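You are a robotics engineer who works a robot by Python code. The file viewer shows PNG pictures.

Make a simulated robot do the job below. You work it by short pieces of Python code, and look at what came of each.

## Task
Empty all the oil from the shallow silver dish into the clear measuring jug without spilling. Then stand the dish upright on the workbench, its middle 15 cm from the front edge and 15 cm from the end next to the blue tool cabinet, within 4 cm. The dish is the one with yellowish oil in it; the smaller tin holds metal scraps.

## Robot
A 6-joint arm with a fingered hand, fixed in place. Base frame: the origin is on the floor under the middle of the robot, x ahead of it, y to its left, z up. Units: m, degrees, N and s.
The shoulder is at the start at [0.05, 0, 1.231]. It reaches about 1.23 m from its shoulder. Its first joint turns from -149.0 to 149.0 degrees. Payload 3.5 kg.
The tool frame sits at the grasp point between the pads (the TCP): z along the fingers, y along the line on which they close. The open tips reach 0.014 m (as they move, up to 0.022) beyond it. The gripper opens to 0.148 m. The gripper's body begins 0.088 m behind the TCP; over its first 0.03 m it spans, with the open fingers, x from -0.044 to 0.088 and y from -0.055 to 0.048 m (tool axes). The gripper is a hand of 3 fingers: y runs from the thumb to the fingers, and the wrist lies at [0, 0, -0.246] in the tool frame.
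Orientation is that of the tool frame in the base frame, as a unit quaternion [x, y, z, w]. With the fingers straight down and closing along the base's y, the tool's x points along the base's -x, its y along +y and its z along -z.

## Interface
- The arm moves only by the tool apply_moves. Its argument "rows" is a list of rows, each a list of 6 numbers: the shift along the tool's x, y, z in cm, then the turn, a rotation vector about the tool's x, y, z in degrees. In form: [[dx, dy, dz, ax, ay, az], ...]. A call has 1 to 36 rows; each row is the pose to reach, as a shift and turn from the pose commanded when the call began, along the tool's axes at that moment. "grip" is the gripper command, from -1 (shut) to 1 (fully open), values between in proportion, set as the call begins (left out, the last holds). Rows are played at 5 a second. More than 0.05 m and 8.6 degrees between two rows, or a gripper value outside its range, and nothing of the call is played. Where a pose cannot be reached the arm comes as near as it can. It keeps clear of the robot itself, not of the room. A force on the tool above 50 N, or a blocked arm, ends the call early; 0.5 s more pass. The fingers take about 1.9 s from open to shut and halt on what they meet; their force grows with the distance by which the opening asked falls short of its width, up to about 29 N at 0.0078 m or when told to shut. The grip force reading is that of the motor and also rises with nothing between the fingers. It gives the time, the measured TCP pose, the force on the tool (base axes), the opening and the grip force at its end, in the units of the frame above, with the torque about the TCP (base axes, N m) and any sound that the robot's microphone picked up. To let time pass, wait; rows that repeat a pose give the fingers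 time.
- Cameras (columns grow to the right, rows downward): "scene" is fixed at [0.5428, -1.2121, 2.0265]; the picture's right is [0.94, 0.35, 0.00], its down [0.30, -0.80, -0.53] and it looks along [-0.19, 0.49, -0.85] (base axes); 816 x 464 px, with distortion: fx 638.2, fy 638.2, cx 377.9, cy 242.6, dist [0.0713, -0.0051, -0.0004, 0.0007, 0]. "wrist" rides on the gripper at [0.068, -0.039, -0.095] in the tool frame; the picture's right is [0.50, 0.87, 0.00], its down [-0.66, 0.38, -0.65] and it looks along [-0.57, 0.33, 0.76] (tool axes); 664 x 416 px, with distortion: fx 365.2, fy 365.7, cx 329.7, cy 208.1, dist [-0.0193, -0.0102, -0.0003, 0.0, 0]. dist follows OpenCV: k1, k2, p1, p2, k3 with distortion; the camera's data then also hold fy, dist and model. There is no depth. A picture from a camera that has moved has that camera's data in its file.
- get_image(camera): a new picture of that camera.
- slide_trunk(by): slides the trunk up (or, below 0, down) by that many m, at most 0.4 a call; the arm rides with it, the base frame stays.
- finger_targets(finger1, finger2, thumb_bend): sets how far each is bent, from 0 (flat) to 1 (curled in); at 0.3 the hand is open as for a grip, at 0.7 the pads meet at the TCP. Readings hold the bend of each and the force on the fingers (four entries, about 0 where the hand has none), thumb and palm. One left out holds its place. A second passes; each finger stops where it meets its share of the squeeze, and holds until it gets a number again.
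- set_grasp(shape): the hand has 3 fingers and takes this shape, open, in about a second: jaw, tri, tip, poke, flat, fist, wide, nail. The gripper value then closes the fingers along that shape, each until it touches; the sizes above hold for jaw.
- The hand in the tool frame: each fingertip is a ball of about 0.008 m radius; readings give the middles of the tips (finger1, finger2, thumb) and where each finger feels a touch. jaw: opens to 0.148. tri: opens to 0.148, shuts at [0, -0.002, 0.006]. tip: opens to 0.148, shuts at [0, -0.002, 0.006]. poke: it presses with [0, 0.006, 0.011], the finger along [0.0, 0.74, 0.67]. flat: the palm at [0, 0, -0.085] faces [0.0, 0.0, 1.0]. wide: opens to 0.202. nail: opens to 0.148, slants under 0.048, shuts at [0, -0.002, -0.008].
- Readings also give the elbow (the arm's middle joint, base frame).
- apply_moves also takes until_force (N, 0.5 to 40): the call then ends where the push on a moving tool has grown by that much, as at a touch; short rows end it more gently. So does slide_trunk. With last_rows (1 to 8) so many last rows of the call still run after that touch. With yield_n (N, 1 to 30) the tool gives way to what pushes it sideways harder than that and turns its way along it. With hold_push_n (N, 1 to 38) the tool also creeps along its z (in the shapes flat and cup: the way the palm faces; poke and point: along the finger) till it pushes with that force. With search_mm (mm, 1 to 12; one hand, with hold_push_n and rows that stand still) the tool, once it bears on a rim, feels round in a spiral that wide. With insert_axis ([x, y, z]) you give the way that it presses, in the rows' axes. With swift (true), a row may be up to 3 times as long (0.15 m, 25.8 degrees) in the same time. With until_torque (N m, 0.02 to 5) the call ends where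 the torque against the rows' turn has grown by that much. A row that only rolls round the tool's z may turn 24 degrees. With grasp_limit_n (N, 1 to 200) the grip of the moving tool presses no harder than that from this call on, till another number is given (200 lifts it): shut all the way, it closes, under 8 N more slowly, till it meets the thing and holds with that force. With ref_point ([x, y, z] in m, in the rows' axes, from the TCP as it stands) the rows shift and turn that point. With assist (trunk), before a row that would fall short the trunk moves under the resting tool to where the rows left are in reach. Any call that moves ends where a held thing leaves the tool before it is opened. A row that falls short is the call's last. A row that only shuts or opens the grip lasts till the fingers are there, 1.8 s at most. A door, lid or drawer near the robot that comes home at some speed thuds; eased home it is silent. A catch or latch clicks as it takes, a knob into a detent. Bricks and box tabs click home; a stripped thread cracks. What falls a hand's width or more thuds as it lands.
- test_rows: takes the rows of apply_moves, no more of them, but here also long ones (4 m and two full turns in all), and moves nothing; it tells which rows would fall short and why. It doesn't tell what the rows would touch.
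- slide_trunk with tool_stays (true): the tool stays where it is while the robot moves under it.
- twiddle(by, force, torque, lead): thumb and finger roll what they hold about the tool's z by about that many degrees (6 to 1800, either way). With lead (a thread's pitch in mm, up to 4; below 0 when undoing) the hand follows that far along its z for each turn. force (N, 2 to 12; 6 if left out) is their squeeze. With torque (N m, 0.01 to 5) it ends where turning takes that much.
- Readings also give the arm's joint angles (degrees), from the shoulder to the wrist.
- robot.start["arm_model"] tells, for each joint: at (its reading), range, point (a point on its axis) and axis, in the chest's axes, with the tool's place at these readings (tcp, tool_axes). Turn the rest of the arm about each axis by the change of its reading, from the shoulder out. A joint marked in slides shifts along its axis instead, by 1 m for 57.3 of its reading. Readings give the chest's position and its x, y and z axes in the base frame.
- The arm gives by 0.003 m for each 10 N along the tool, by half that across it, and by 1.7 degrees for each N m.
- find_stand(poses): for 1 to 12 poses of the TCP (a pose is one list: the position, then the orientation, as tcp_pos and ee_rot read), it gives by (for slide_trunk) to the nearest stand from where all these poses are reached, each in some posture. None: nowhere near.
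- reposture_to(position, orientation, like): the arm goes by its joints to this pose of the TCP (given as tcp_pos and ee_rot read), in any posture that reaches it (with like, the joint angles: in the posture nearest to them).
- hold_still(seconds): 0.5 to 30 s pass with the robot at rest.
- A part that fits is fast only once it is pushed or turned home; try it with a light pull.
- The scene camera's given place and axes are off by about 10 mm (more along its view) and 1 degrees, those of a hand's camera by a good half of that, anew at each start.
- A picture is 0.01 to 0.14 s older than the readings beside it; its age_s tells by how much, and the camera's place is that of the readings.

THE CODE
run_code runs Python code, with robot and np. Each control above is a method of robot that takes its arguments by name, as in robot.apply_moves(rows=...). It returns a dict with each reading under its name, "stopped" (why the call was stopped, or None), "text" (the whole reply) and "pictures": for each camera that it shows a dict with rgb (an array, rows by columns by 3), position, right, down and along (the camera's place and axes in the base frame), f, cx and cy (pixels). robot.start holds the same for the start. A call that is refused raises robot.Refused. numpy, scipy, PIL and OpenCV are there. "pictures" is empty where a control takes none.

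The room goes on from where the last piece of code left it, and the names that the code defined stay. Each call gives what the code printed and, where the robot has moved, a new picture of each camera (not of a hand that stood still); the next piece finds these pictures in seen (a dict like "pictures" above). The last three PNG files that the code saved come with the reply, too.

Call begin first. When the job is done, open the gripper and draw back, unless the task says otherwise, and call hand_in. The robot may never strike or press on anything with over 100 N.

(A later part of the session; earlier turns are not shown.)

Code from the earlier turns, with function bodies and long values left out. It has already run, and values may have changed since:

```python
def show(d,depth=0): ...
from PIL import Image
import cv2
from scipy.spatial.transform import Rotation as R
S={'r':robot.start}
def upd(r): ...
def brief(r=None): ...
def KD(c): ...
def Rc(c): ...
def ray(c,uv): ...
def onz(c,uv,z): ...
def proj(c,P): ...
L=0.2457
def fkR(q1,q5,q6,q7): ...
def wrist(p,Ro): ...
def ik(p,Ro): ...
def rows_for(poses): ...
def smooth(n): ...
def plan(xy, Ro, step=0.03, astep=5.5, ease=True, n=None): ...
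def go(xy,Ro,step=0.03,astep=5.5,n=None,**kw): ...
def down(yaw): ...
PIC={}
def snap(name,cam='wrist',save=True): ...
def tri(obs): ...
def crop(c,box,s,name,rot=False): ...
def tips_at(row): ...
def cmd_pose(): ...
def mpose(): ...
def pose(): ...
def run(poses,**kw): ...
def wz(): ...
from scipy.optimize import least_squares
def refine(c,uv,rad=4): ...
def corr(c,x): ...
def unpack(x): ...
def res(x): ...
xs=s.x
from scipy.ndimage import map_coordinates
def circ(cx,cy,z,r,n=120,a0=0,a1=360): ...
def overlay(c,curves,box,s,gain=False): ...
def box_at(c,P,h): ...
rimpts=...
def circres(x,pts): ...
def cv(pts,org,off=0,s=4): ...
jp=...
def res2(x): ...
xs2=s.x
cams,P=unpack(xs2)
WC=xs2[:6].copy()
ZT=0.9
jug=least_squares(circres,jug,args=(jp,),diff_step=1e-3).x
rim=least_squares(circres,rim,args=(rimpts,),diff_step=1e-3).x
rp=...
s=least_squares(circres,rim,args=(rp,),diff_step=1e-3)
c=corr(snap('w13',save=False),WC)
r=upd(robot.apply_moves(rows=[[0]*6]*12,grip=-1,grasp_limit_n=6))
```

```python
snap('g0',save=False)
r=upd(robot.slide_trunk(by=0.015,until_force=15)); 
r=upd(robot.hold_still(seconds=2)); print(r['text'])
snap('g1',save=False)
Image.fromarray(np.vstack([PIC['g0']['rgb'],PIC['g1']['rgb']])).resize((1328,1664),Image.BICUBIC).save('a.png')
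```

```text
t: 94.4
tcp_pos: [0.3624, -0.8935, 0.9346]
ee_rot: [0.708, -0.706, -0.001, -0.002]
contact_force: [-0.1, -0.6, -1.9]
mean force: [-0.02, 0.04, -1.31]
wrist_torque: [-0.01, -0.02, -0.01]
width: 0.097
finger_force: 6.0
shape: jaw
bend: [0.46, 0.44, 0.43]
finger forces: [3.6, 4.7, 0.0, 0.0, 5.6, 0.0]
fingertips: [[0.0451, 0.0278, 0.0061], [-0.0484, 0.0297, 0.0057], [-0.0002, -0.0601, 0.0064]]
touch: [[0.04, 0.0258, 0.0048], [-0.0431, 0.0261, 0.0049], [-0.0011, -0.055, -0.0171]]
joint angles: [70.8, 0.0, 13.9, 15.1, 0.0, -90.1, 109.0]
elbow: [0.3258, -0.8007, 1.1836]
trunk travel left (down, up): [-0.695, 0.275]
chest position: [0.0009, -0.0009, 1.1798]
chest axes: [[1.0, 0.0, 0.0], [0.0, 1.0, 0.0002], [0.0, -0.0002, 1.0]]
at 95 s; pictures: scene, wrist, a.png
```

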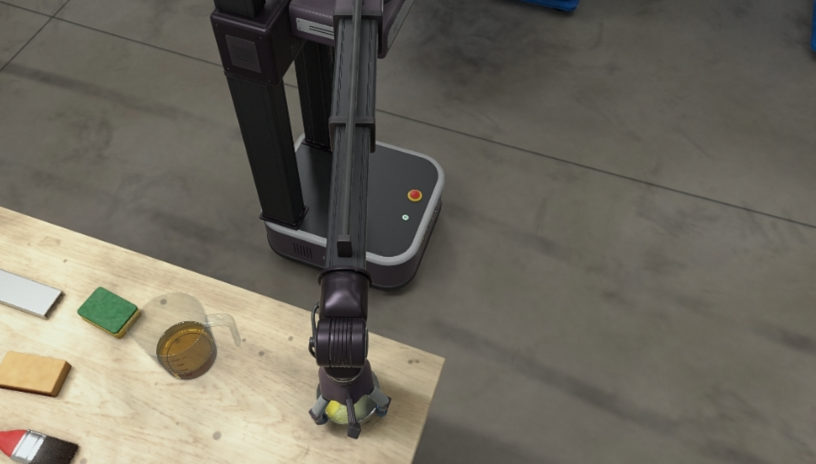

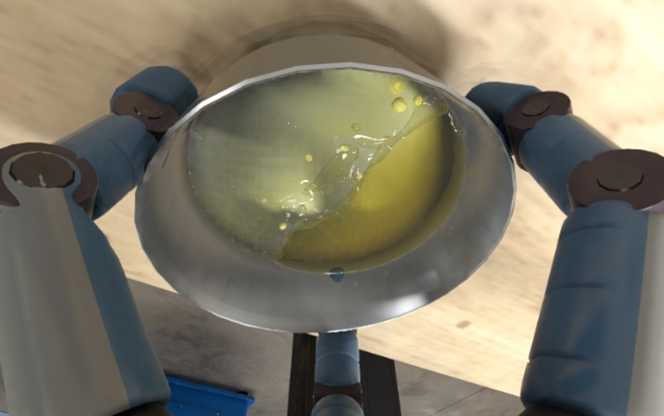

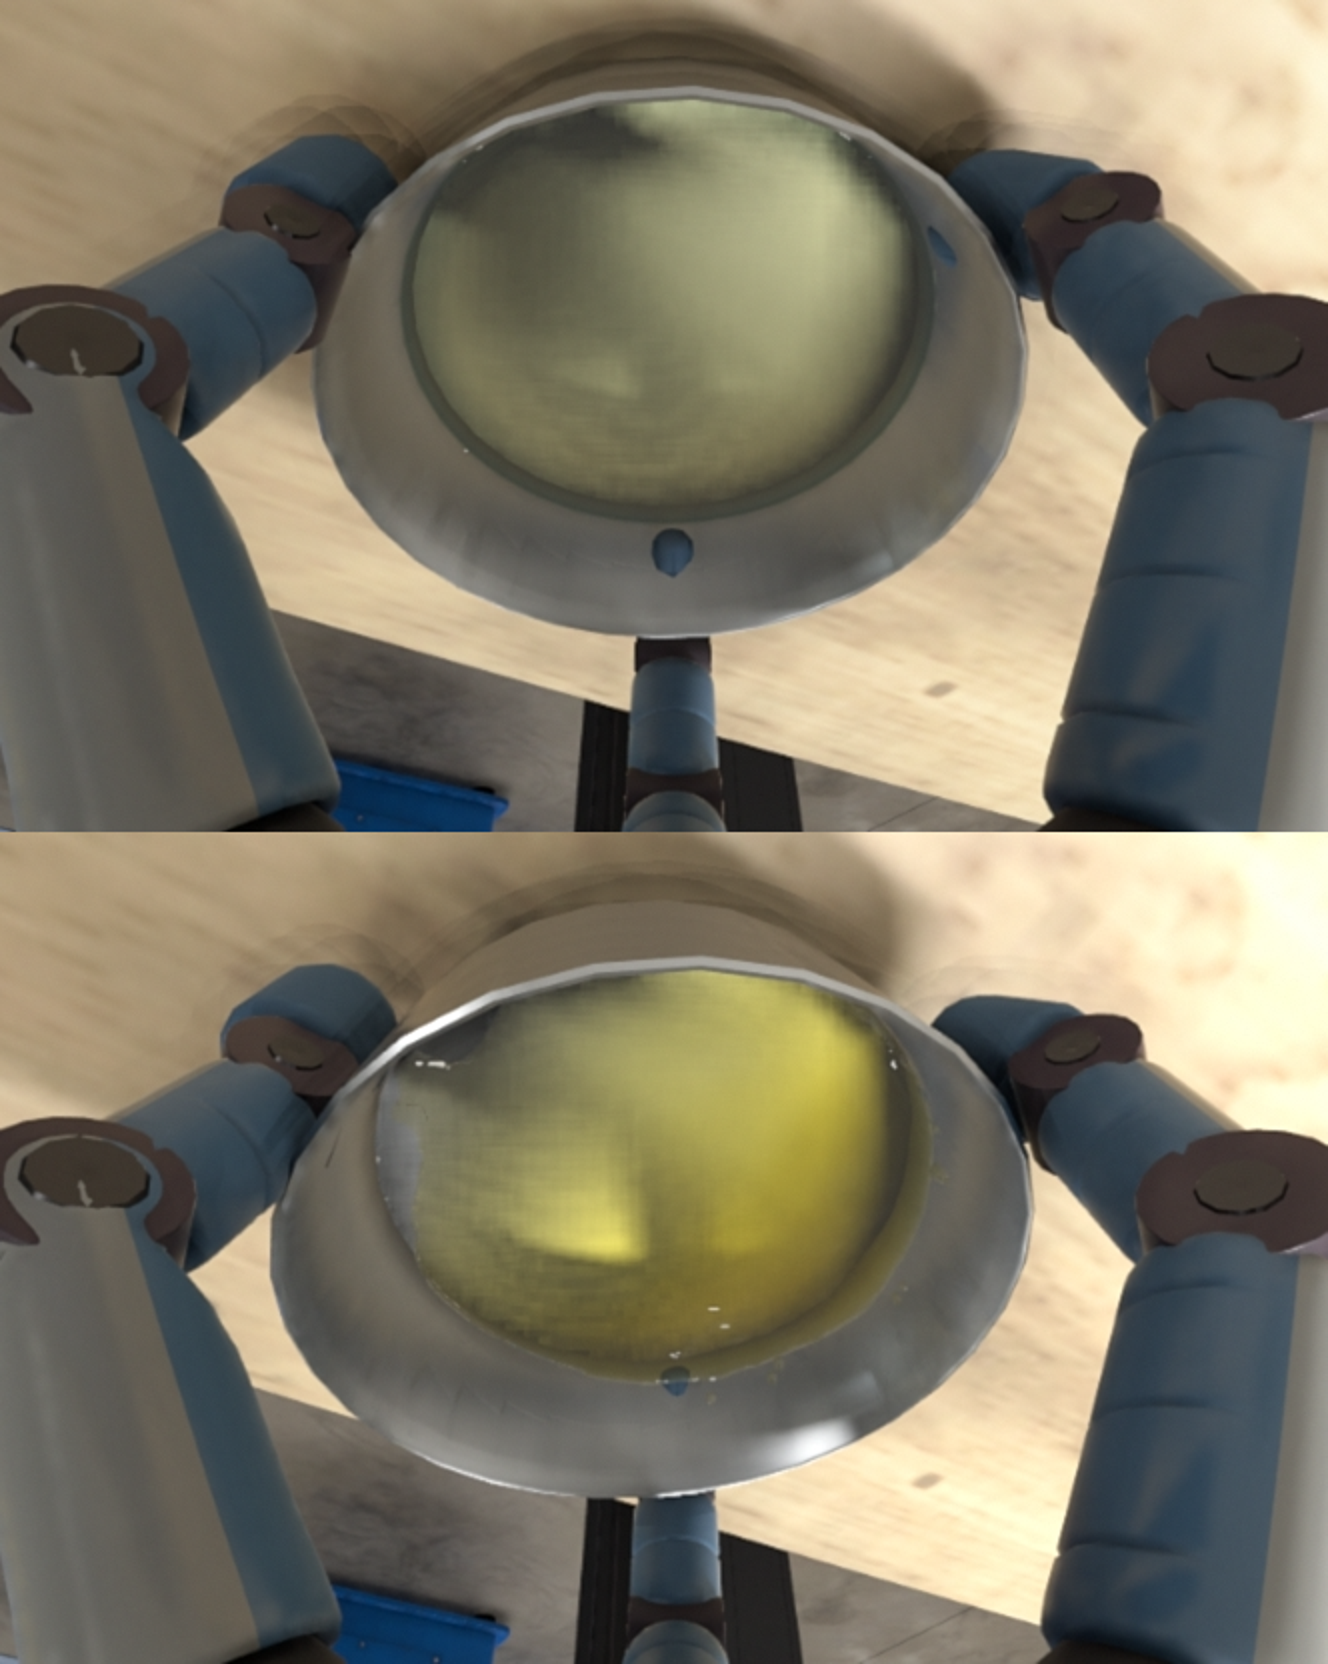

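```python
# camera in tool frame
def cam_tool():
    c=robot.start['pictures']['wrist']; p=np.array(robot.start['tcp_pos']); Ro=R.from_quat(robot.start['ee_rot'])
    d=dict(c); d['position']=np.array([0.068,-0.039,-0.095])
    d['position']=Ro.inv().apply(np.array(c['position'])-p)
    for k in('right','down','along'): d[k]=Ro.inv().apply(c[k])
    return corr(d,WC)
CT=cam_tool(); print(CT['position'])
def dish_circ(x,r=0.0552,dz=0,n=720):
    return R.from_rotvec([x[3],x[4],0]).apply(circ(0,0,dz,r,n))+x[:3]
def fit_dish(pts,x0=[0,0,-0.015,0,0]):
    pts=np.array(pts)
    def f(x):
        Rd=R.from_rotvec([x[3],x[4],0]); n=Rd.apply([0,0,1]); d=ray(CT,pts); o=CT['position']
        X=o+d*(((x[:3]-o)@n)/(d@n))[:,None]
        return (np.linalg.norm(X-x[:3],axis=1)-0.0552)*1000
    s=least_squares(f,x0,x_scale=[.001]*3+[.01]*2,loss='soft_l1',f_scale=0.3); return s.x,np.abs(s.fun).mean()
g0=cv([(313,370),(345,255),(440,150),(560,103),(690,86),(830,112),(950,175),(1028,330),(1000,450),(880,575),(670,637),(480,595),(350,490)],(0,0),s=2)
g1=cv([(x,y-832) for x,y in [(271,1245),(300,1150),(400,1045),(490,992),(600,965),(700,956),(830,980),(950,1040),(1030,1160),(1030,1240),(980,1340),(860,1430),(680,1494),(540,1492),(400,1445),(300,1345)]],(0,0),s=2)
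for g in (g0,g1):
    x,e=fit_dish(g); print(x[:3],np.degrees(x[3:]),e)
xd=x
c=dict(CT); c['rgb']=seen['wrist']['rgb']
Image.fromarray(overlay(c,[dish_circ(xd,n=200),dish_circ(xd,0.05,0.035,200)],(0,0,664,416),2)).save('a.png')
```

```text
[ 0.0682 -0.0434 -0.1016]
[-0.0001 -0.0009 -0.015 ] [ 1.5151 -0.6657] 0.33637749559874247
[-0.0012 -0.0016 -0.0239] [ 6.1213 -0.4823] 0.3312281142280634
at 95 s; pictures: a.png
```

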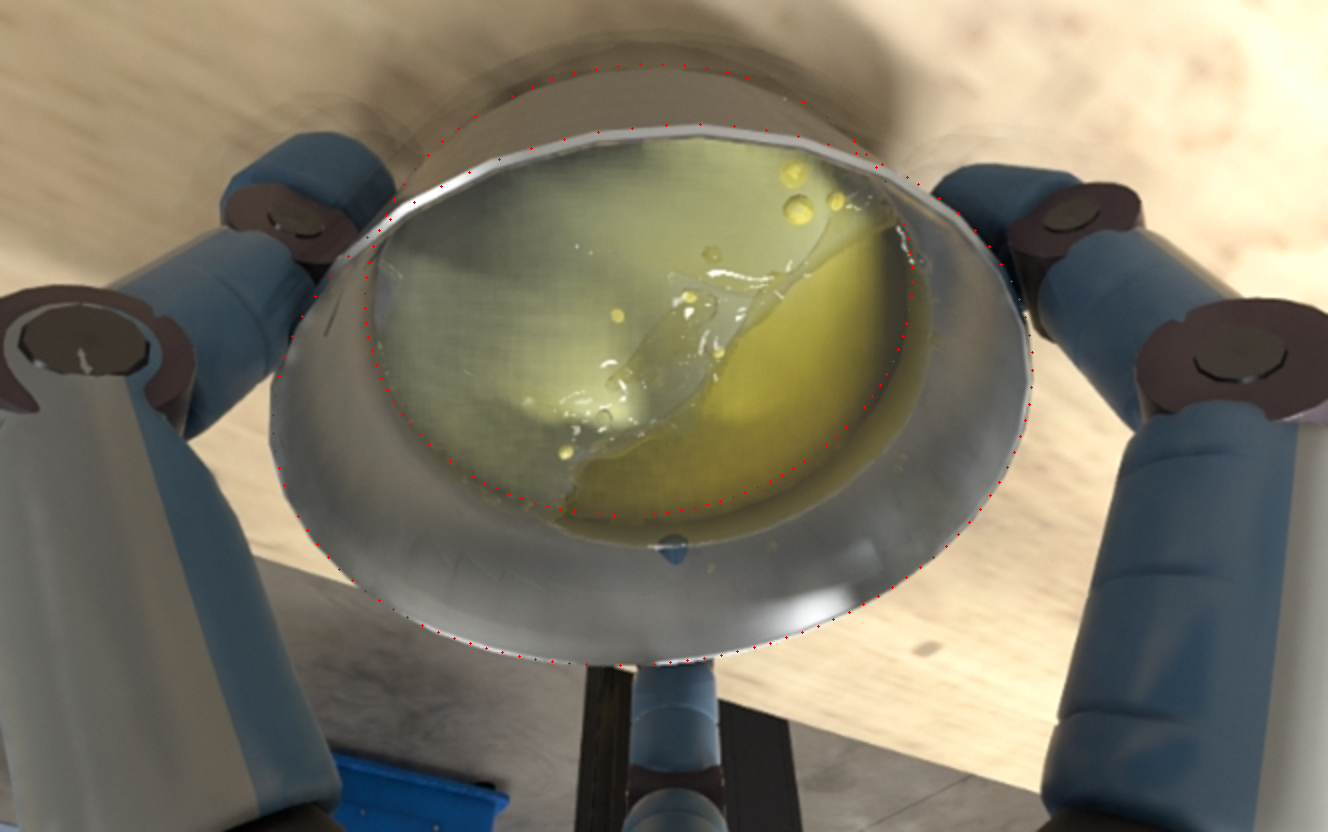

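```python
def auto_dish(c,x0,it=2,w=5):
    g=cv2.GaussianBlur(c['rgb'].astype(np.float32),(0,0),0.7); x=np.array(x0)
    for k in range(it):
        C=proj(CT,dish_circ(x,n=91))[:-1]; T=np.roll(C,-1,0)-np.roll(C,1,0); N=np.c_[T[:,1],-T[:,0]]; N/=np.linalg.norm(N,axis=1)[:,None]
        s=np.arange(-w,w+.01,.25); pts=[]
        for u,n in zip(C,N):
            q=u+s[:,None]*n
            if q[:,1].min()<1 or q[:,1].max()>414: continue
            pr=np.stack([map_coordinates(g[...,j],[q[:,1],q[:,0]],order=1) for j in range(3)],1)
            d=np.linalg.norm(np.gradient(pr,axis=0),axis=1); pts.append(q[d.argmax()])
        x,e=fit_dish(pts,x); w=max(3,w//2)
    return x,e
def check(name,x0=None):
    global xd
    c=snap(name,save=False); x,e=auto_dish(c,xd if x0 is None else x0,it=3,w=8); xd=x
    print(name,'dish',x[:3],np.degrees(x[3:]).round(1),round(e,2),'| ff',S['r']['finger forces'],'w',S['r']['width'],'touch',S['r'].get('touch'))
    return c
def showdish(c,fn='a.png'):
    d=dict(CT); d['rgb']=c['rgb']
    Image.fromarray(overlay(d,[dish_circ(xd,n=160)],(0,0,664,416),2)).save(fn)
print(auto_dish(PIC['g1'],xd))
r=upd(robot.slide_trunk(by=-0.011,until_force=3)); brief(); check('g2')
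for i in range(3):
    r=upd(robot.hold_still(seconds=2)); c=check('g3'); print(r['mean force'])
showdish(c)
```

```text
(array([-0.0013, -0.0018, -0.0241,  0.1032, -0.0059]), np.float64(0.3661936434608385))
{'t': 98.6, 'stopped': None, 'tcp_pos': [0.3619, -0.8931, 0.9225], 'ee_rot': [0.708, -0.706, -0.001, -0.002], 'contact_force': [0.3, 0.0, -1.6], 'wrist_torque': [0.02, -0.02, 0.08], 'width': 0.0963, 'finger_force': 5.9, 'joint angles': [70.8, 0.0, 13.9, 15.1, 0.0, -90.1, 109.1], 'trunk travel left (down, up)': [-0.684, 0.286]}
g2 dish [-0.001  -0.0023 -0.0243] [6.3 0.3] 0.3 | ff [2.9, 4.8, 0.0, 0.0, 6.1, 0.0] w 0.0963 touch [[0.0409, 0.024, 0.0046], [-0.0436, 0.0257, 0.0053], [-0.001, -0.0551, -0.017]]
g3 dish [-0.0011 -0.0022 -0.0243] [6.3 0.3] 0.29 | ff [3.0, 4.9, 0.0, 0.0, 6.0, 0.1] w 0.0963 touch [[0.0411, 0.0238, 0.0049], [-0.0432, 0.0262, 0.0042], [-0.0013, -0.0554, -0.0173]]
[-0.15, -0.1, -1.32]
g3 dish [-0.0014 -0.0021 -0.0243] [6.4 0.5] 0.27 | ff [2.6, 4.9, 0.1, 0.0, 5.6, 0.0] w 0.0965 touch [[0.0402, 0.0245, 0.0051], [-0.0441, 0.025, 0.0051], [-0.0009, -0.0547, -0.0172]]
[0.04, -0.25, -1.27]
g3 dish [-0.001  -0.002  -0.0243] [ 6.1 -0.1] 0.29 | ff [3.2, 5.2, 0.1, 0.1, 5.8, 0.0] w 0.0962 touch [[0.04, 0.0256, 0.005], [-0.0432, 0.0259, 0.0049], [-0.001, -0.0552, -0.0158]]
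[0.12, -0.15, -1.38]
at 105 s; pictures: scene, wrist, a.png
```

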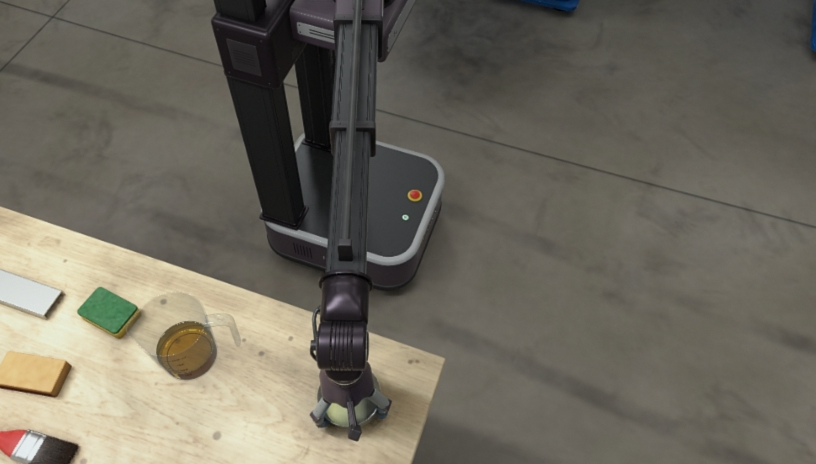

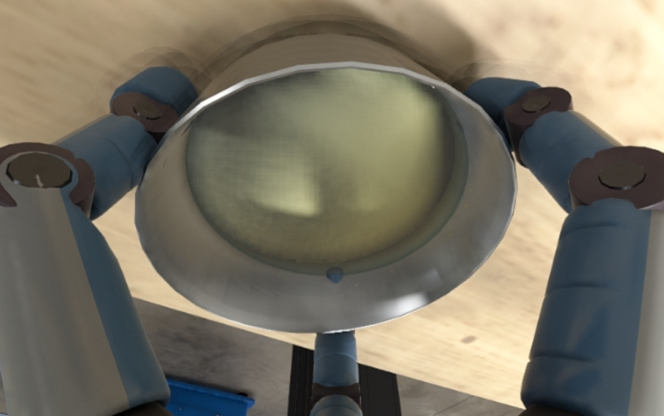

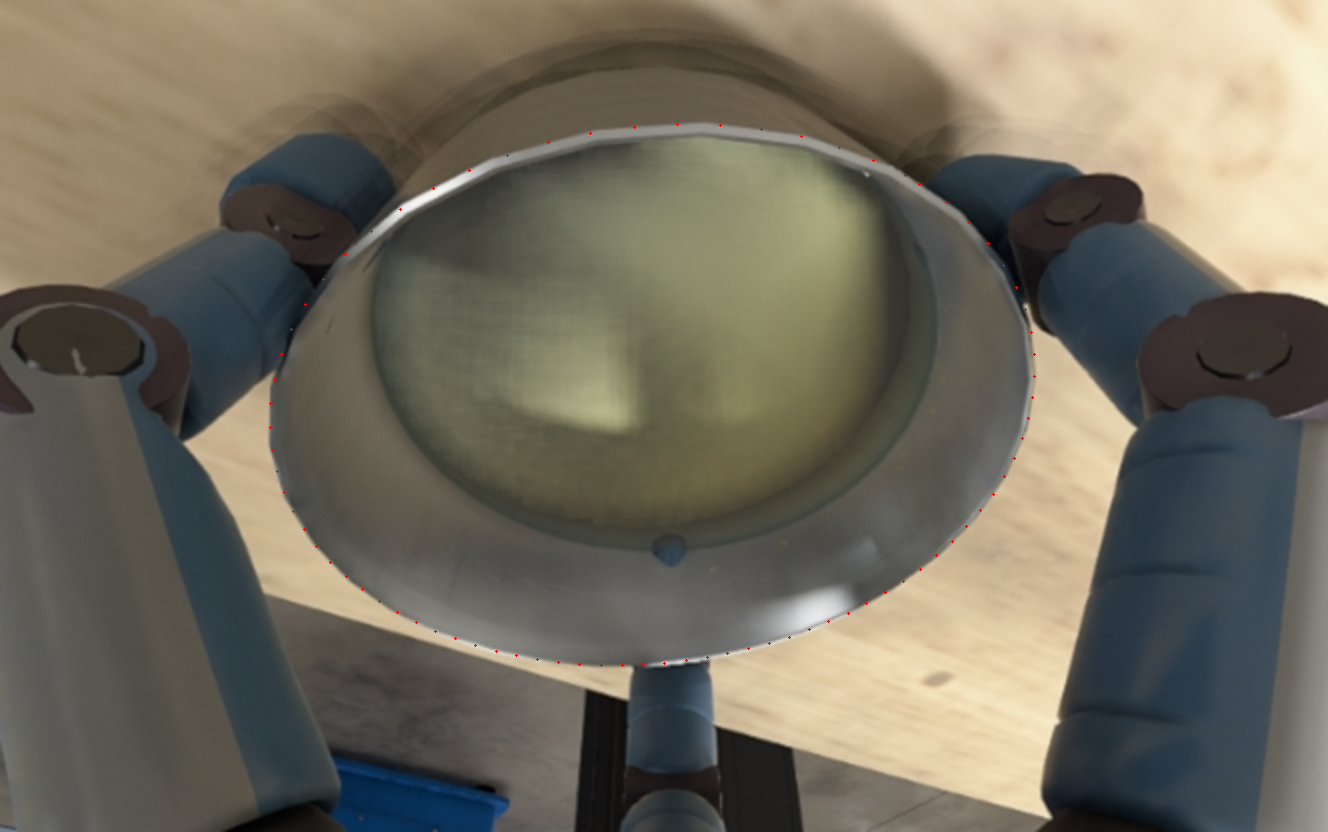

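```python
r=upd(robot.slide_trunk(by=0.04,until_force=15)); check('g4')
r=upd(robot.slide_trunk(by=1.085-r['tcp_pos'][2],until_force=15)); brief(); c=check('g5'); wz()
```

```text
g4 dish [-0.0015 -0.0014 -0.0243] [ 6.4 -0.1] 0.35 | ff [3.2, 5.2, 0.1, 0.1, 5.9, 0.1] w 0.0962 touch [[0.0405, 0.025, 0.0049], [-0.0428, 0.0262, 0.0047], [-0.0013, -0.0542, -0.0165]]
{'t': 116.0, 'stopped': None, 'tcp_pos': [0.361, -0.8924, 1.0847], 'ee_rot': [0.708, -0.706, -0.001, -0.002], 'contact_force': [0.6, -1.0, -0.7], 'wrist_torque': [-0.02, 0.0, 0.03], 'width': 0.0962, 'finger_force': 6.2, 'joint angles': [70.8, 0.0, 14.0, 15.1, 0.0, -90.1, 109.0], 'trunk travel left (down, up)': [-0.846, 0.124]}
g5 dish [-0.0019 -0.001  -0.0243] [ 6.2 -0.1] 0.31 | ff [3.1, 5.5, 0.0, 0.0, 5.2, 0.0] w 0.0962 touch [[0.0409, 0.0251, 0.0045], [-0.0441, 0.026, 0.0052], [-0.0013, -0.0543, -0.0171]]
cmd wrist z 1.3311 chest 1.3302
at 116 s; pictures: scene, wrist
```

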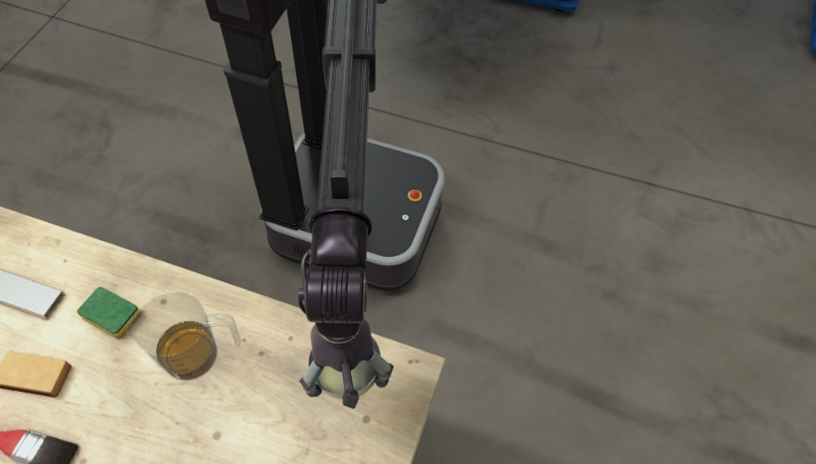

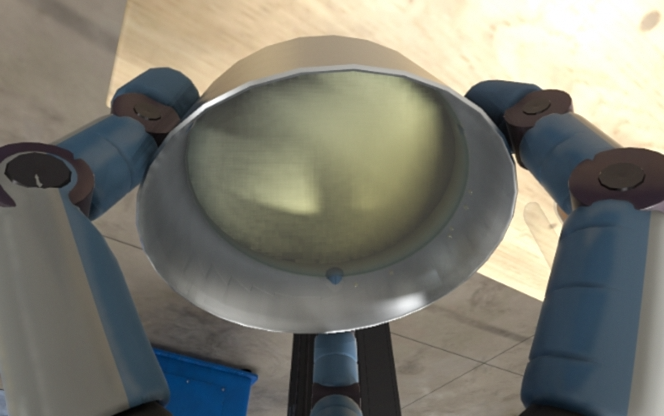

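```python
RIMZ=1.045; JC=np.array([0.0509,-0.909])
def tilt(th): return R.from_euler('y',-th,degrees=True)*down(-270)
def lip_tool(): return R.from_rotvec([xd[3],xd[4],0]).apply([0,0.0552,0])+xd[:3]
def body_pts():
    P=[dish_circ(xd,n=73),dish_circ(xd,0.051,0.035,73)]
    for sx in(1,-1):
        for (rr,z) in((0.057,0.006),(0.066,-0.017),(0.075,-0.045),(0.04,-0.085)):
            c0=np.array([sx*rr*0.866,rr*0.5,z])
            for d in np.array([[0,1,0],[0,0,1],[0,.7,.7],[0,.7,-.7]]): P.append([c0+0.011*d])
    for z in np.arange(-0.088,-0.14,-0.01): P.append(circ(0,0,z,0.049,37))
    for z in np.arange(-0.14,-0.30,-0.01): P.append(circ(0,0,z,0.06,37))
    return np.vstack(P)
def tcp_for(th,h,off=0.003):
    Ro=tilt(th); l=Ro.apply(lip_tool())
    return np.r_[JC+[off,0]-l[:2],h+Ro.apply([0,0,L])[2]],Ro
def need_h(th,clear=0.015):
    p,Ro=tcp_for(th,0); W=Ro.apply(body_pts())+p
    m=np.linalg.norm(W[:,:2]-JC,axis=1)<0.09
    return RIMZ+clear-W[m,2].min()
print(tilt(30).apply([0,1,0]),tilt(30).apply([0,0,1]))
for th in range(0,116,10):
    h=need_h(th); p,Ro=tcp_for(th,h); print(th,round(h,3),p,'lip above rim',round((p+Ro.apply(lip_tool()))[2]-RIMZ,3),wrist(p,Ro))
p0,R0=pose(); h=wrist(p0,R0)[2]
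print(robot.test_rows(rows=rows_for([tcp_for(th,h) for th in range(0,116,5)]))['text'])
p,Ro=tcp_for(0,h)
r=go(p[:2],Ro,n=34); brief(); check('p0'); wz()
```

```text
[-0.866 -0.    -0.5  ] [ 0.5    0.    -0.866]
0 1.323 [ 0.1077 -0.9109  1.077 ] lip above rim 0.05 [ 0.1077 -0.9109  1.3227]
10 1.326 [ 0.1101 -0.9109  1.0838] lip above rim 0.047 [ 0.0674 -0.9109  1.3257]
20 1.322 [ 0.1108 -0.9109  1.0908] lip above rim 0.045 [ 0.0267 -0.9109  1.3217]
30 1.31 [ 0.1097 -0.9109  1.0968] lip above rim 0.041 [-0.0132 -0.9109  1.3096]
40 1.29 [ 0.1069 -0.9109  1.1018] lip above rim 0.036 [-0.051  -0.9109  1.29  ]
50 1.263 [ 0.1025 -0.9109  1.1055] lip above rim 0.031 [-0.0857 -0.9109  1.2634]
60 1.231 [ 0.0967 -0.9109  1.1078] lip above rim 0.025 [-0.1161 -0.9109  1.2306]
70 1.193 [ 0.0895 -0.9109  1.1086] lip above rim 0.019 [-0.1414 -0.9109  1.1926]
80 1.153 [ 0.0813 -0.9109  1.1099] lip above rim 0.015 [-0.1607 -0.9109  1.1525]
90 1.114 [ 0.0722 -0.9109  1.1138] lip above rim 0.015 [-0.1735 -0.9109  1.1138]
100 1.084 [ 0.0626 -0.9109  1.127 ] lip above rim 0.026 [-0.1794 -0.9109  1.0843]
110 1.059 [ 0.0527 -0.9109  1.143 ] lip above rim 0.041 [-0.1782 -0.9109  1.0589]
every row is in reach
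fingertips at the last pose, as now bent (base frame): [[0.065, -0.957, 1.412], [0.065, -0.862, 1.411], [0.028, -0.911, 1.49]]
{'t': 122.9, 'stopped': None, 'tcp_pos': [0.1088, -0.9127, 1.0841], 'ee_rot': [0.708, -0.706, -0.001, -0.002], 'contact_force': [0.4, 0.1, -0.8], 'wrist_torque': [-0.03, -0.03, 0.03], 'width': 0.0959, 'finger_force': 5.9, 'joint angles': [86.3, 0.0, 13.0, 14.1, 0.0, -90.1, 93.5], 'trunk travel left (down, up)': [-0.846, 0.124]}
p0 dish [-0.0023 -0.0012 -0.0243] [5.9 0.3] 0.3 | ff [3.4, 4.9, 0.0, 0.0, 5.4, 0.1] w 0.0959 touch [[0.0407, 0.0249, 0.0037], [-0.0428, 0.0257, 0.0051], [-0.0013, -0.0541, -0.0165]]
cmd wrist z 1.3304 chest 1.3302
at 123 s; pictures: scene, wrist
```

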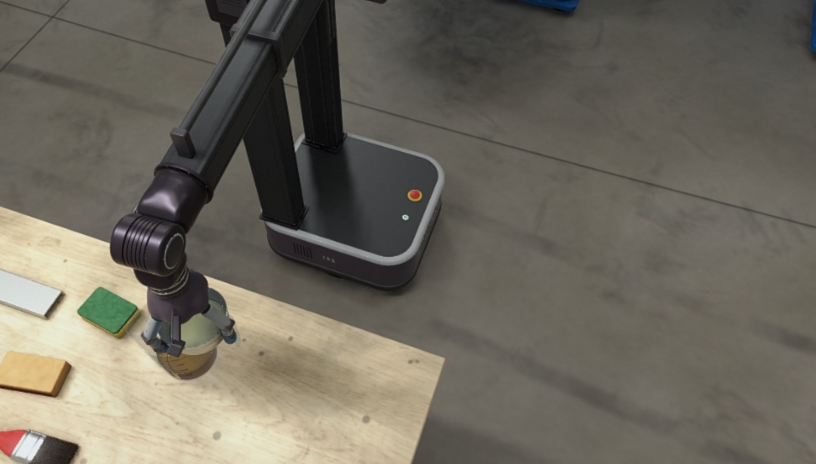

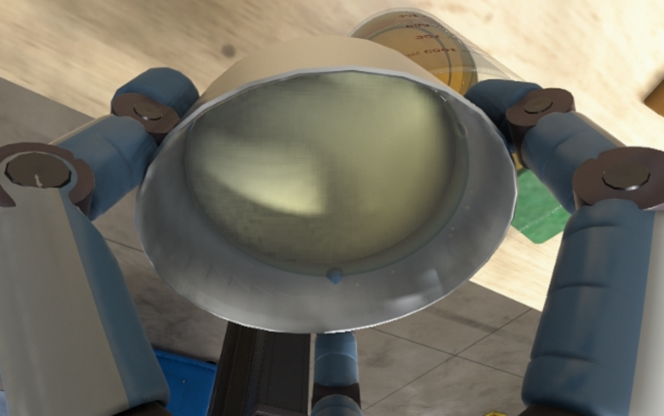

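```python
TH=[0.]
def tilt_to(th,rate=1.0,off=0.003):
    p0,R0=pose(); h=wrist(p0,R0)[2]; h+=np.clip(S['r']['chest position'][2]-h,-0.0005,0.0005)
    n=max(3,int(np.ceil(abs(th-TH[0])/rate)))
    ps=[tcp_for(TH[0]+(th-TH[0])*t,h,off) for t in smooth(n)]
    r=run(ps); TH[0]=th; return r
def settle_h(clear=0.015):
    p0,R0=pose(); d=need_h(TH[0],clear)-wrist(p0,R0)[2]
    if abs(d)>0.003:
        r=upd(robot.slide_trunk(by=float(d),until_force=4))
        if r['stopped']: print('STOPPED',r['stopped'])
def status():
    p,Ro=mpose(); l=p+Ro.apply(lip_tool()); r=S['r']
    print('th',TH[0],'lip-jug',(l-np.r_[JC,RIMZ]).round(3),'F',r['contact_force'],r.get('mean force'),'t',r['t'],r.get('sound',''))
def jugview(c,s=2):
    cc=corr(c,WC); p,Ro=mpose(); l=p+Ro.apply(lip_tool())
    return overlay(cc,[circ(*JC,RIMZ,0.0587,200),np.linspace(l,np.r_[l[:2],0.94],40)],(0,0,664,416),s)
tilt_to(20,rate=1.0); settle_h(); c=check('p20'); status()
Image.fromarray(jugview(c)).save('a.png')
```

```text
p20 dish [-0.0019 -0.0006 -0.0236] [ 6.3 -0.2] 0.3 | ff [4.0, 5.0, 0.1, 0.0, 4.7, 0.1] w 0.0966 touch [[0.0413, 0.0251, 0.0047], [-0.0433, 0.0268, 0.0049], [-0.0003, -0.0533, -0.0155]]
th 20 lip-jug [ 0.001 -0.001  0.043] F [0.0, 0.4, -1.6] None t 128.7
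at 129 s; pictures: scene, wrist, a.png
```

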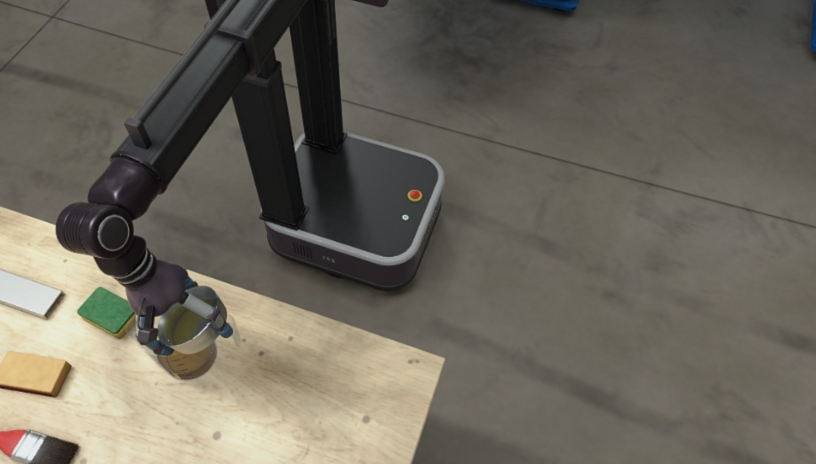

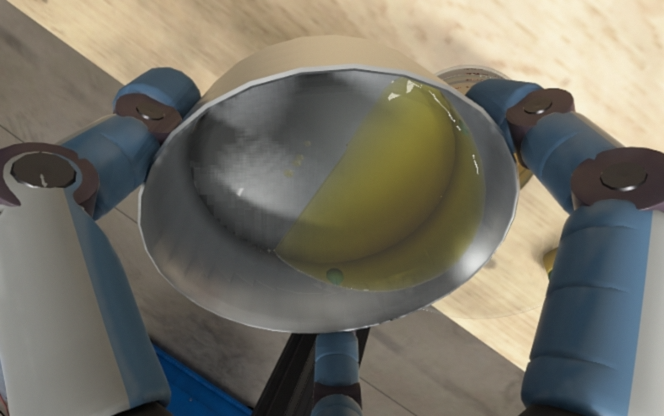

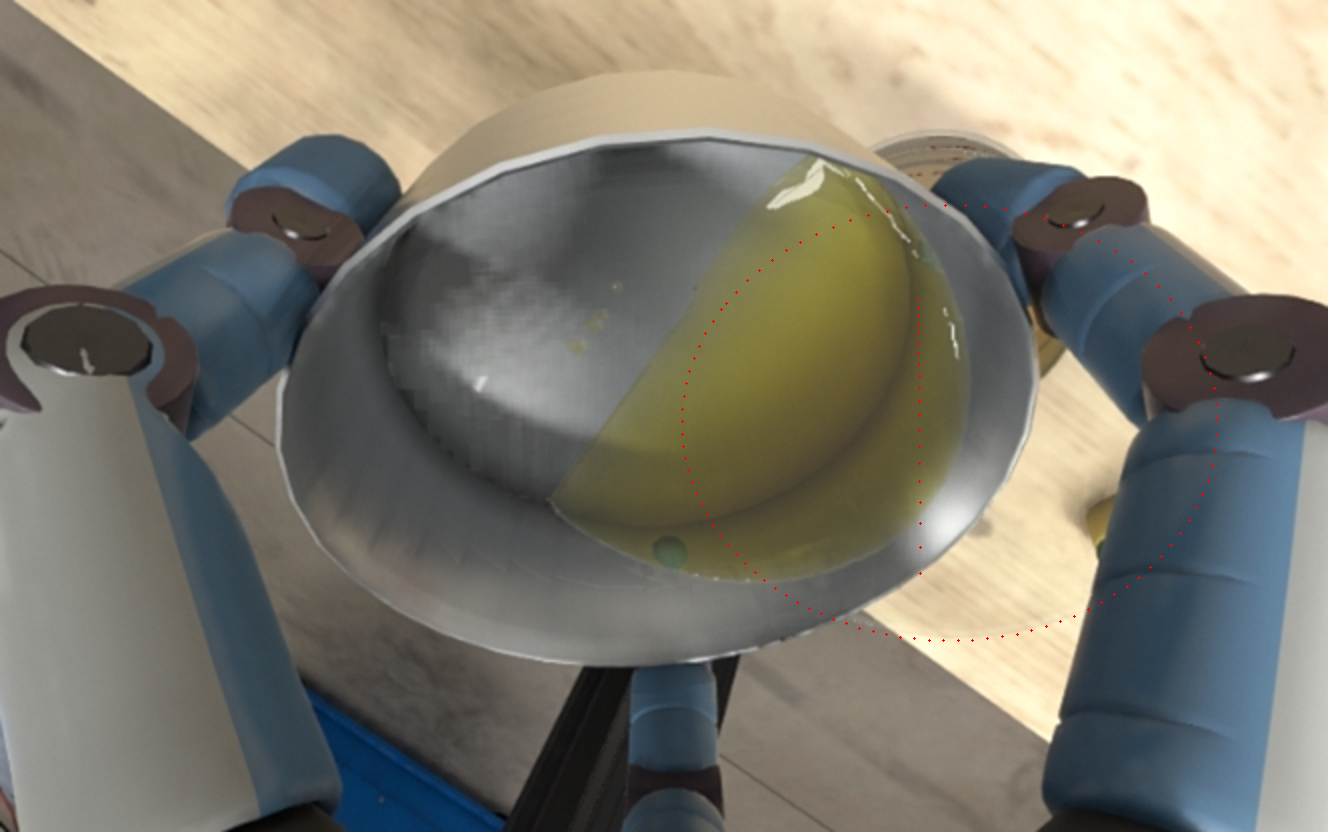

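```python
ims=[]
for th in (27,32,37):
    tilt_to(th,rate=1.0); settle_h(); c=check('p%d'%th); status(); ims.append(c['rgb'])
Image.fromarray(np.hstack([np.vstack(ims[:2]),np.vstack([ims[2],jugview(c,1)])])).save('a.png')
```

```text
p27 dish [-0.0018 -0.0004 -0.024 ] [ 6.3 -0.1] 0.26 | ff [3.7, 5.1, 0.1, 0.0, 4.5, 0.0] w 0.0967 touch [[0.0404, 0.0261, 0.0049], [-0.044, 0.0276, 0.0052], [-0.0012, -0.0539, -0.0161]]
th 27 lip-jug [ 0.002 -0.001  0.041] F [0.1, -0.4, -0.9] None t 132.8 
p32 dish [-0.0017 -0.0003 -0.0241] [ 6.3 -0. ] 0.23 | ff [3.7, 5.1, 0.1, 0.1, 4.4, 0.0] w 0.0967 touch [[0.0414, 0.0262, 0.0046], [-0.0433, 0.0274, 0.0051], [-0.0006, -0.0545, -0.0155]]
th 32 lip-jug [ 0.003 -0.     0.041] F [0.1, 0.0, -1.6] None t 136.0 
p37 dish [-0.0018 -0.0003 -0.0242] [ 6.5 -0. ] 0.22 | ff [3.7, 5.3, 0.0, 0.0, 4.3, 0.0] w 0.0965 touch [[0.04, 0.026, 0.0052], [-0.0433, 0.0266, 0.0054], [-0.0002, -0.0528, 0.0024]]
th 37 lip-jug [ 0.003 -0.     0.037] F [-1.0, 0.0, -1.5] None t 139.5
at 140 s; pictures: scene, wrist, a.png
```

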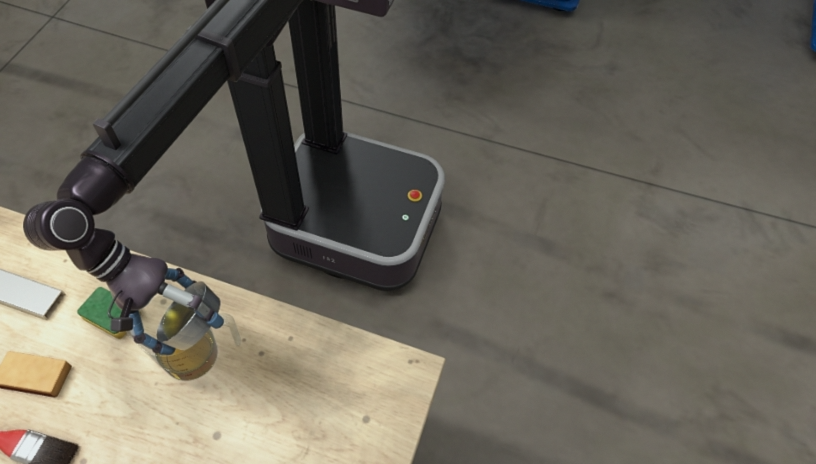

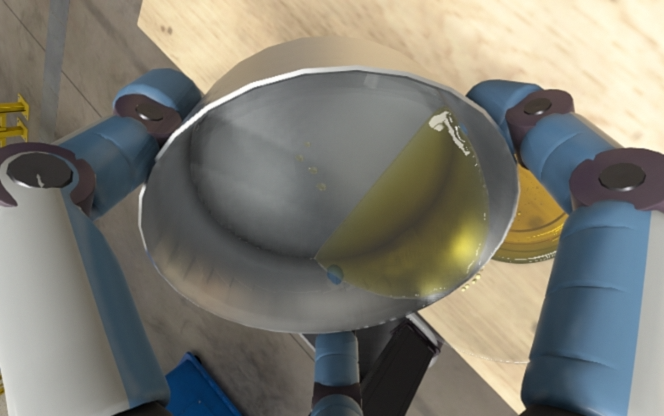

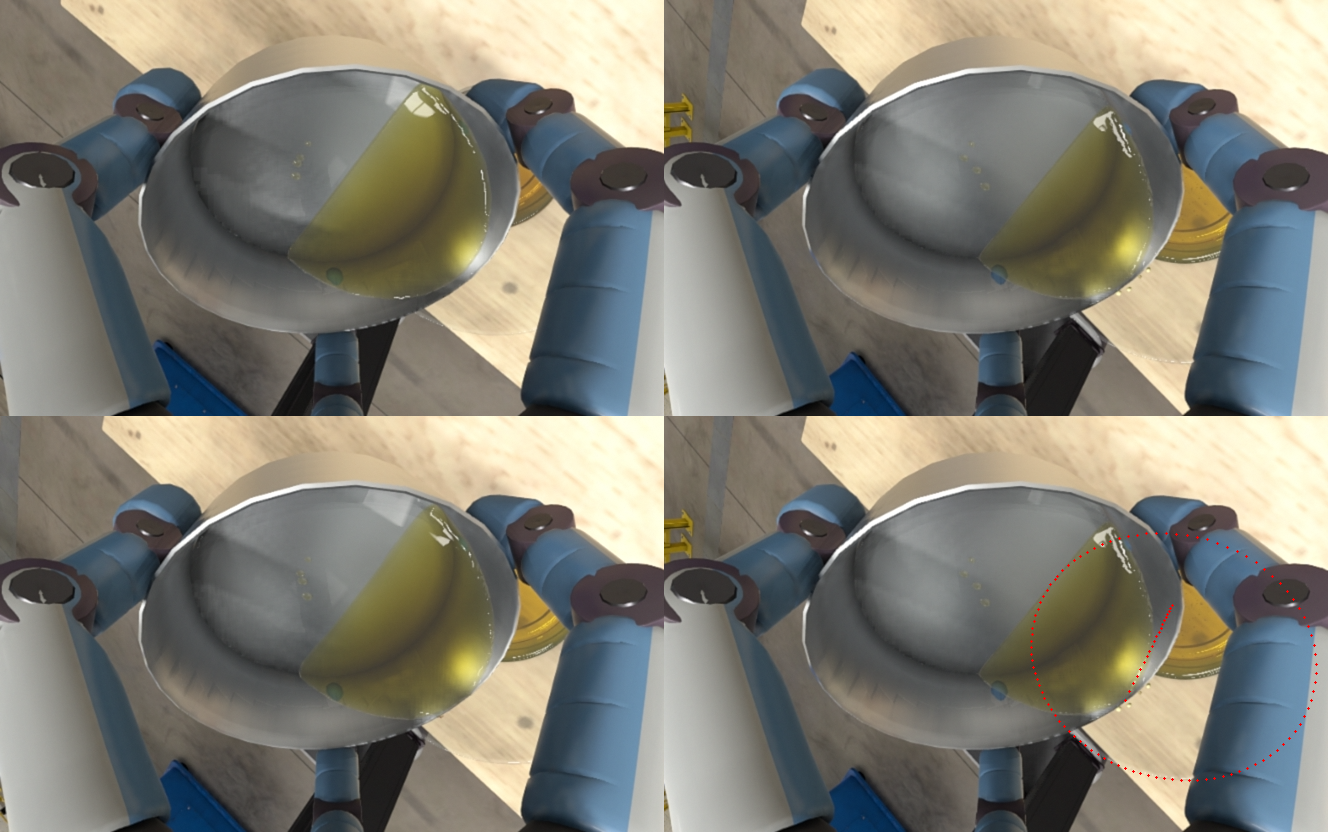

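```python
ims=[]
for th in (41,45,49,53):
    tilt_to(th,rate=0.7); settle_h(); c=check('p%d'%th); status(); ims.append(c['rgb'])
    if abs(xd[2]+0.024)>0.004: break
while len(ims)<4: ims.append(ims[-1])
Image.fromarray(np.hstack([np.vstack(ims[:2]),np.vstack(ims[2:])])).save('a.png')
crop(snap('s',cam='scene',save=False),(60,240,280,420),5,'b.png')
```

```text
p41 dish [-0.0017 -0.0002 -0.0244] [6.7 0.1] 0.22 | ff [3.7, 5.5, 0.1, 0.0, 4.5, 0.0] w 0.0966 touch [[0.0405, 0.0259, 0.0047], [-0.0436, 0.0276, 0.0043], [0.0, -0.0531, 0.0032]]
th 41 lip-jug [ 0.003 -0.     0.034] F [-0.2, 0.2, -1.2] None t 145.5 
p45 dish [-0.0017 -0.0003 -0.0245] [6.7 0.3] 0.3 | ff [3.9, 5.2, 0.1, 0.1, 4.0, 0.0] w 0.0966 touch [[0.0399, 0.0254, 0.0051], [-0.0427, 0.0272, 0.0044], [0.0008, -0.0509, 0.0038]]
th 45 lip-jug [0.002 0.001 0.034] F [-0.3, -0.1, -1.2] None t 149.3 
p49 dish [-0.0015 -0.0004 -0.0246] [6.6 0.4] 0.26 | ff [4.1, 5.0, 0.1, 0.0, 3.8, 0.1] w 0.0966 touch [[0.0419, 0.0255, 0.0052], [-0.0427, 0.0268, 0.0053], [-0.001, -0.052, 0.0031]]
th 49 lip-jug [ 0.002 -0.001  0.031] F [-0.2, 0.4, -1.1] None t 153.0 
p53 dish [-0.0015 -0.0004 -0.0248] [6.9 0.3] 0.25 | ff [3.8, 5.3, 0.1, 0.1, 4.5, 0.0] w 0.0966 touch [[0.0405, 0.0264, 0.0049], [-0.0431, 0.0251, 0.0064], [-0.0002, -0.0533, 0.0015]]
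th 53 lip-jug [ 0.003 -0.001  0.032] F [1.0, -0.1, -1.0] None t 156.7
at 158 s; pictures: scene, wrist, a.png, b.png
```

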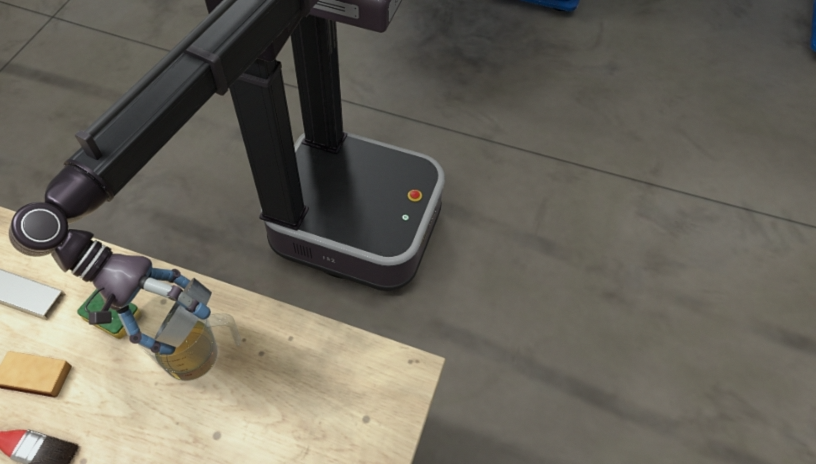

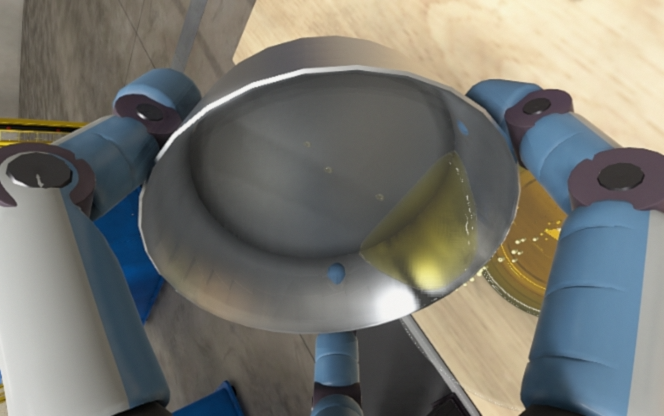

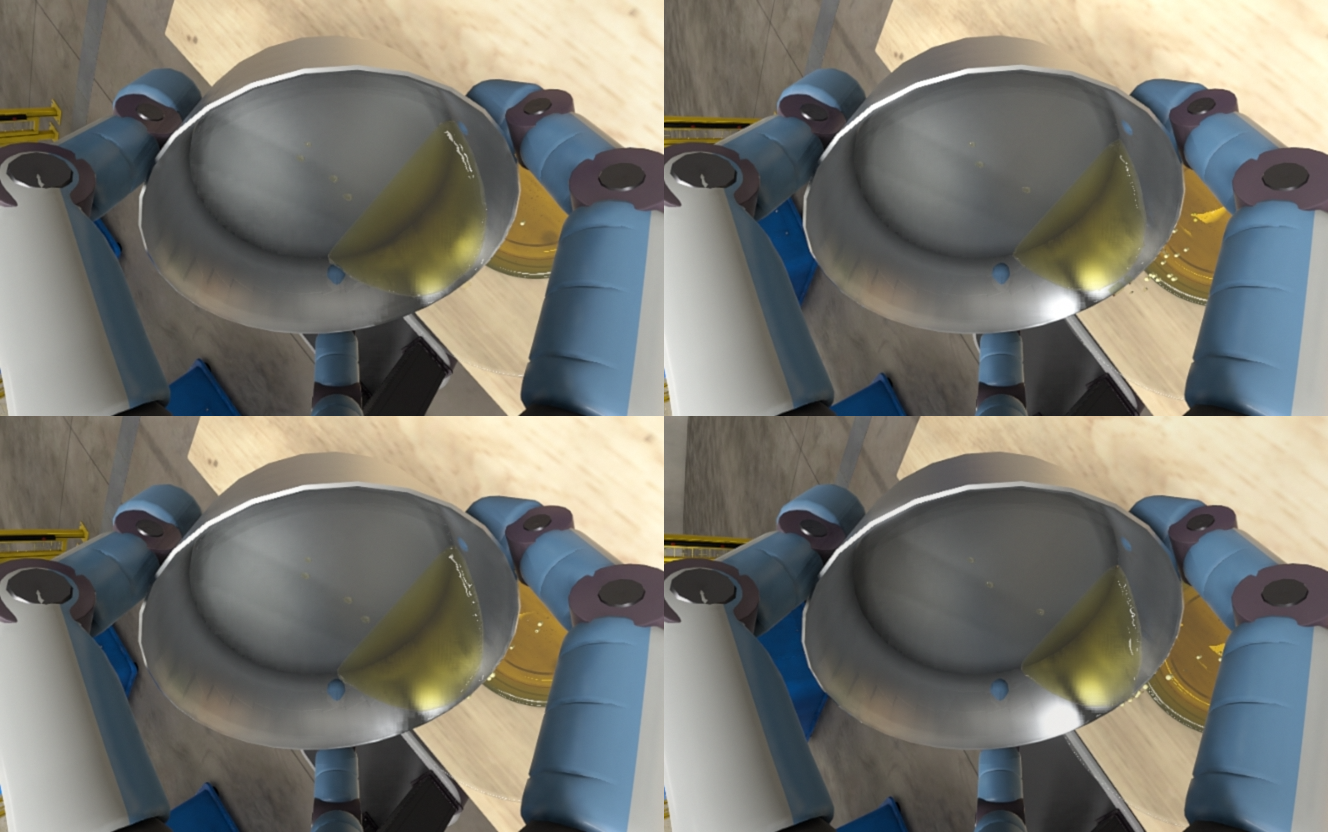

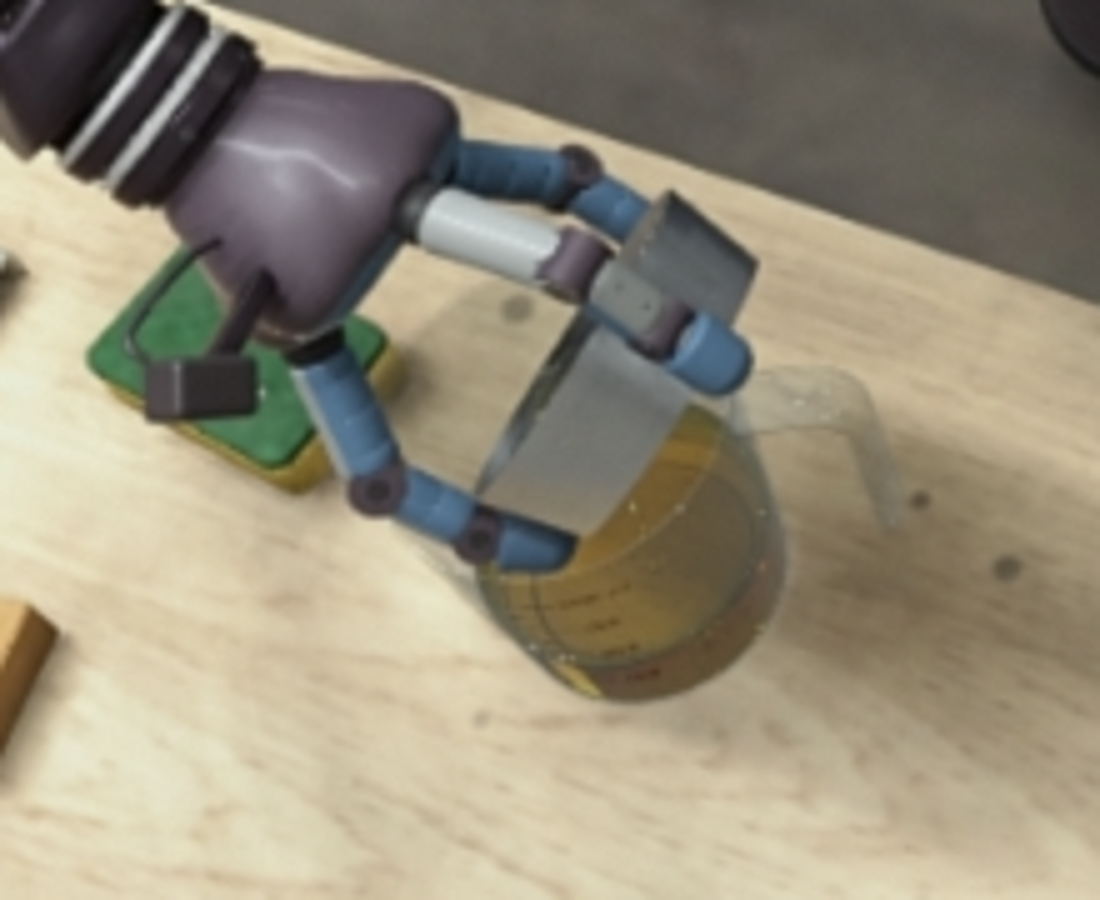

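```python
ims=[]
for th in (58,63,68,73):
    tilt_to(th,rate=0.9); settle_h(); c=check('p%d'%th); status(); ims.append(c['rgb'])
    if abs(xd[2]+0.024)>0.004: break
while len(ims)<4: ims.append(ims[-1])
Image.fromarray(np.hstack([np.vstack(ims[:2]),np.vstack(ims[2:])])).save('a.png')
crop(snap('s',cam='scene',save=False),(40,240,260,420),5,'b.png')
```

```text
p58 dish [-0.0014 -0.0003 -0.0247] [6.9 0.3] 0.33 | ff [4.2, 5.0, 0.0, 0.0, 4.0, 0.0] w 0.0966 touch [[0.0397, 0.0259, 0.0049], [-0.0431, 0.0273, 0.0045], [-0.0002, -0.0532, 0.0018]]
th 58 lip-jug [ 0.002 -0.001  0.026] F [-0.4, 0.2, -0.4] None t 161.0 
p63 dish [-0.0013 -0.0004 -0.0249] [7.  0.4] 0.25 | ff [4.2, 5.1, 0.0, 0.0, 3.9, 0.0] w 0.0966 touch [[0.0399, 0.0257, 0.0045], [-0.0423, 0.0265, 0.0052], [0.0, -0.0521, 0.0029]]
th 63 lip-jug [ 0.002 -0.     0.024] F [-0.1, 0.8, -1.0] None t 165.1 
p68 dish [-0.0013 -0.0003 -0.0248] [7.1 0.3] 0.3 | ff [4.2, 5.1, 0.1, 0.0, 4.0, 0.0] w 0.0966 touch [[0.0393, 0.0258, 0.0047], [-0.042, 0.0274, 0.0049], [-0.0004, -0.0524, 0.0025]]
th 68 lip-jug [0.004 0.001 0.02 ] F [-0.4, -0.6, -1.7] None t 169.9 
p73 dish [-0.0014 -0.0002 -0.0246] [7.2 0.1] 0.3 | ff [4.2, 5.1, 0.1, 0.0, 3.8, 0.0] w 0.0966 touch [[0.0402, 0.026, 0.0047], [-0.0428, 0.0268, 0.005], [-0.0001, -0.0518, 0.002]]
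th 73 lip-jug [ 0.004 -0.     0.018] F [0.9, 0.7, -0.7] None t 174.4
at 175 s; pictures: scene, wrist, a.png, b.png
```

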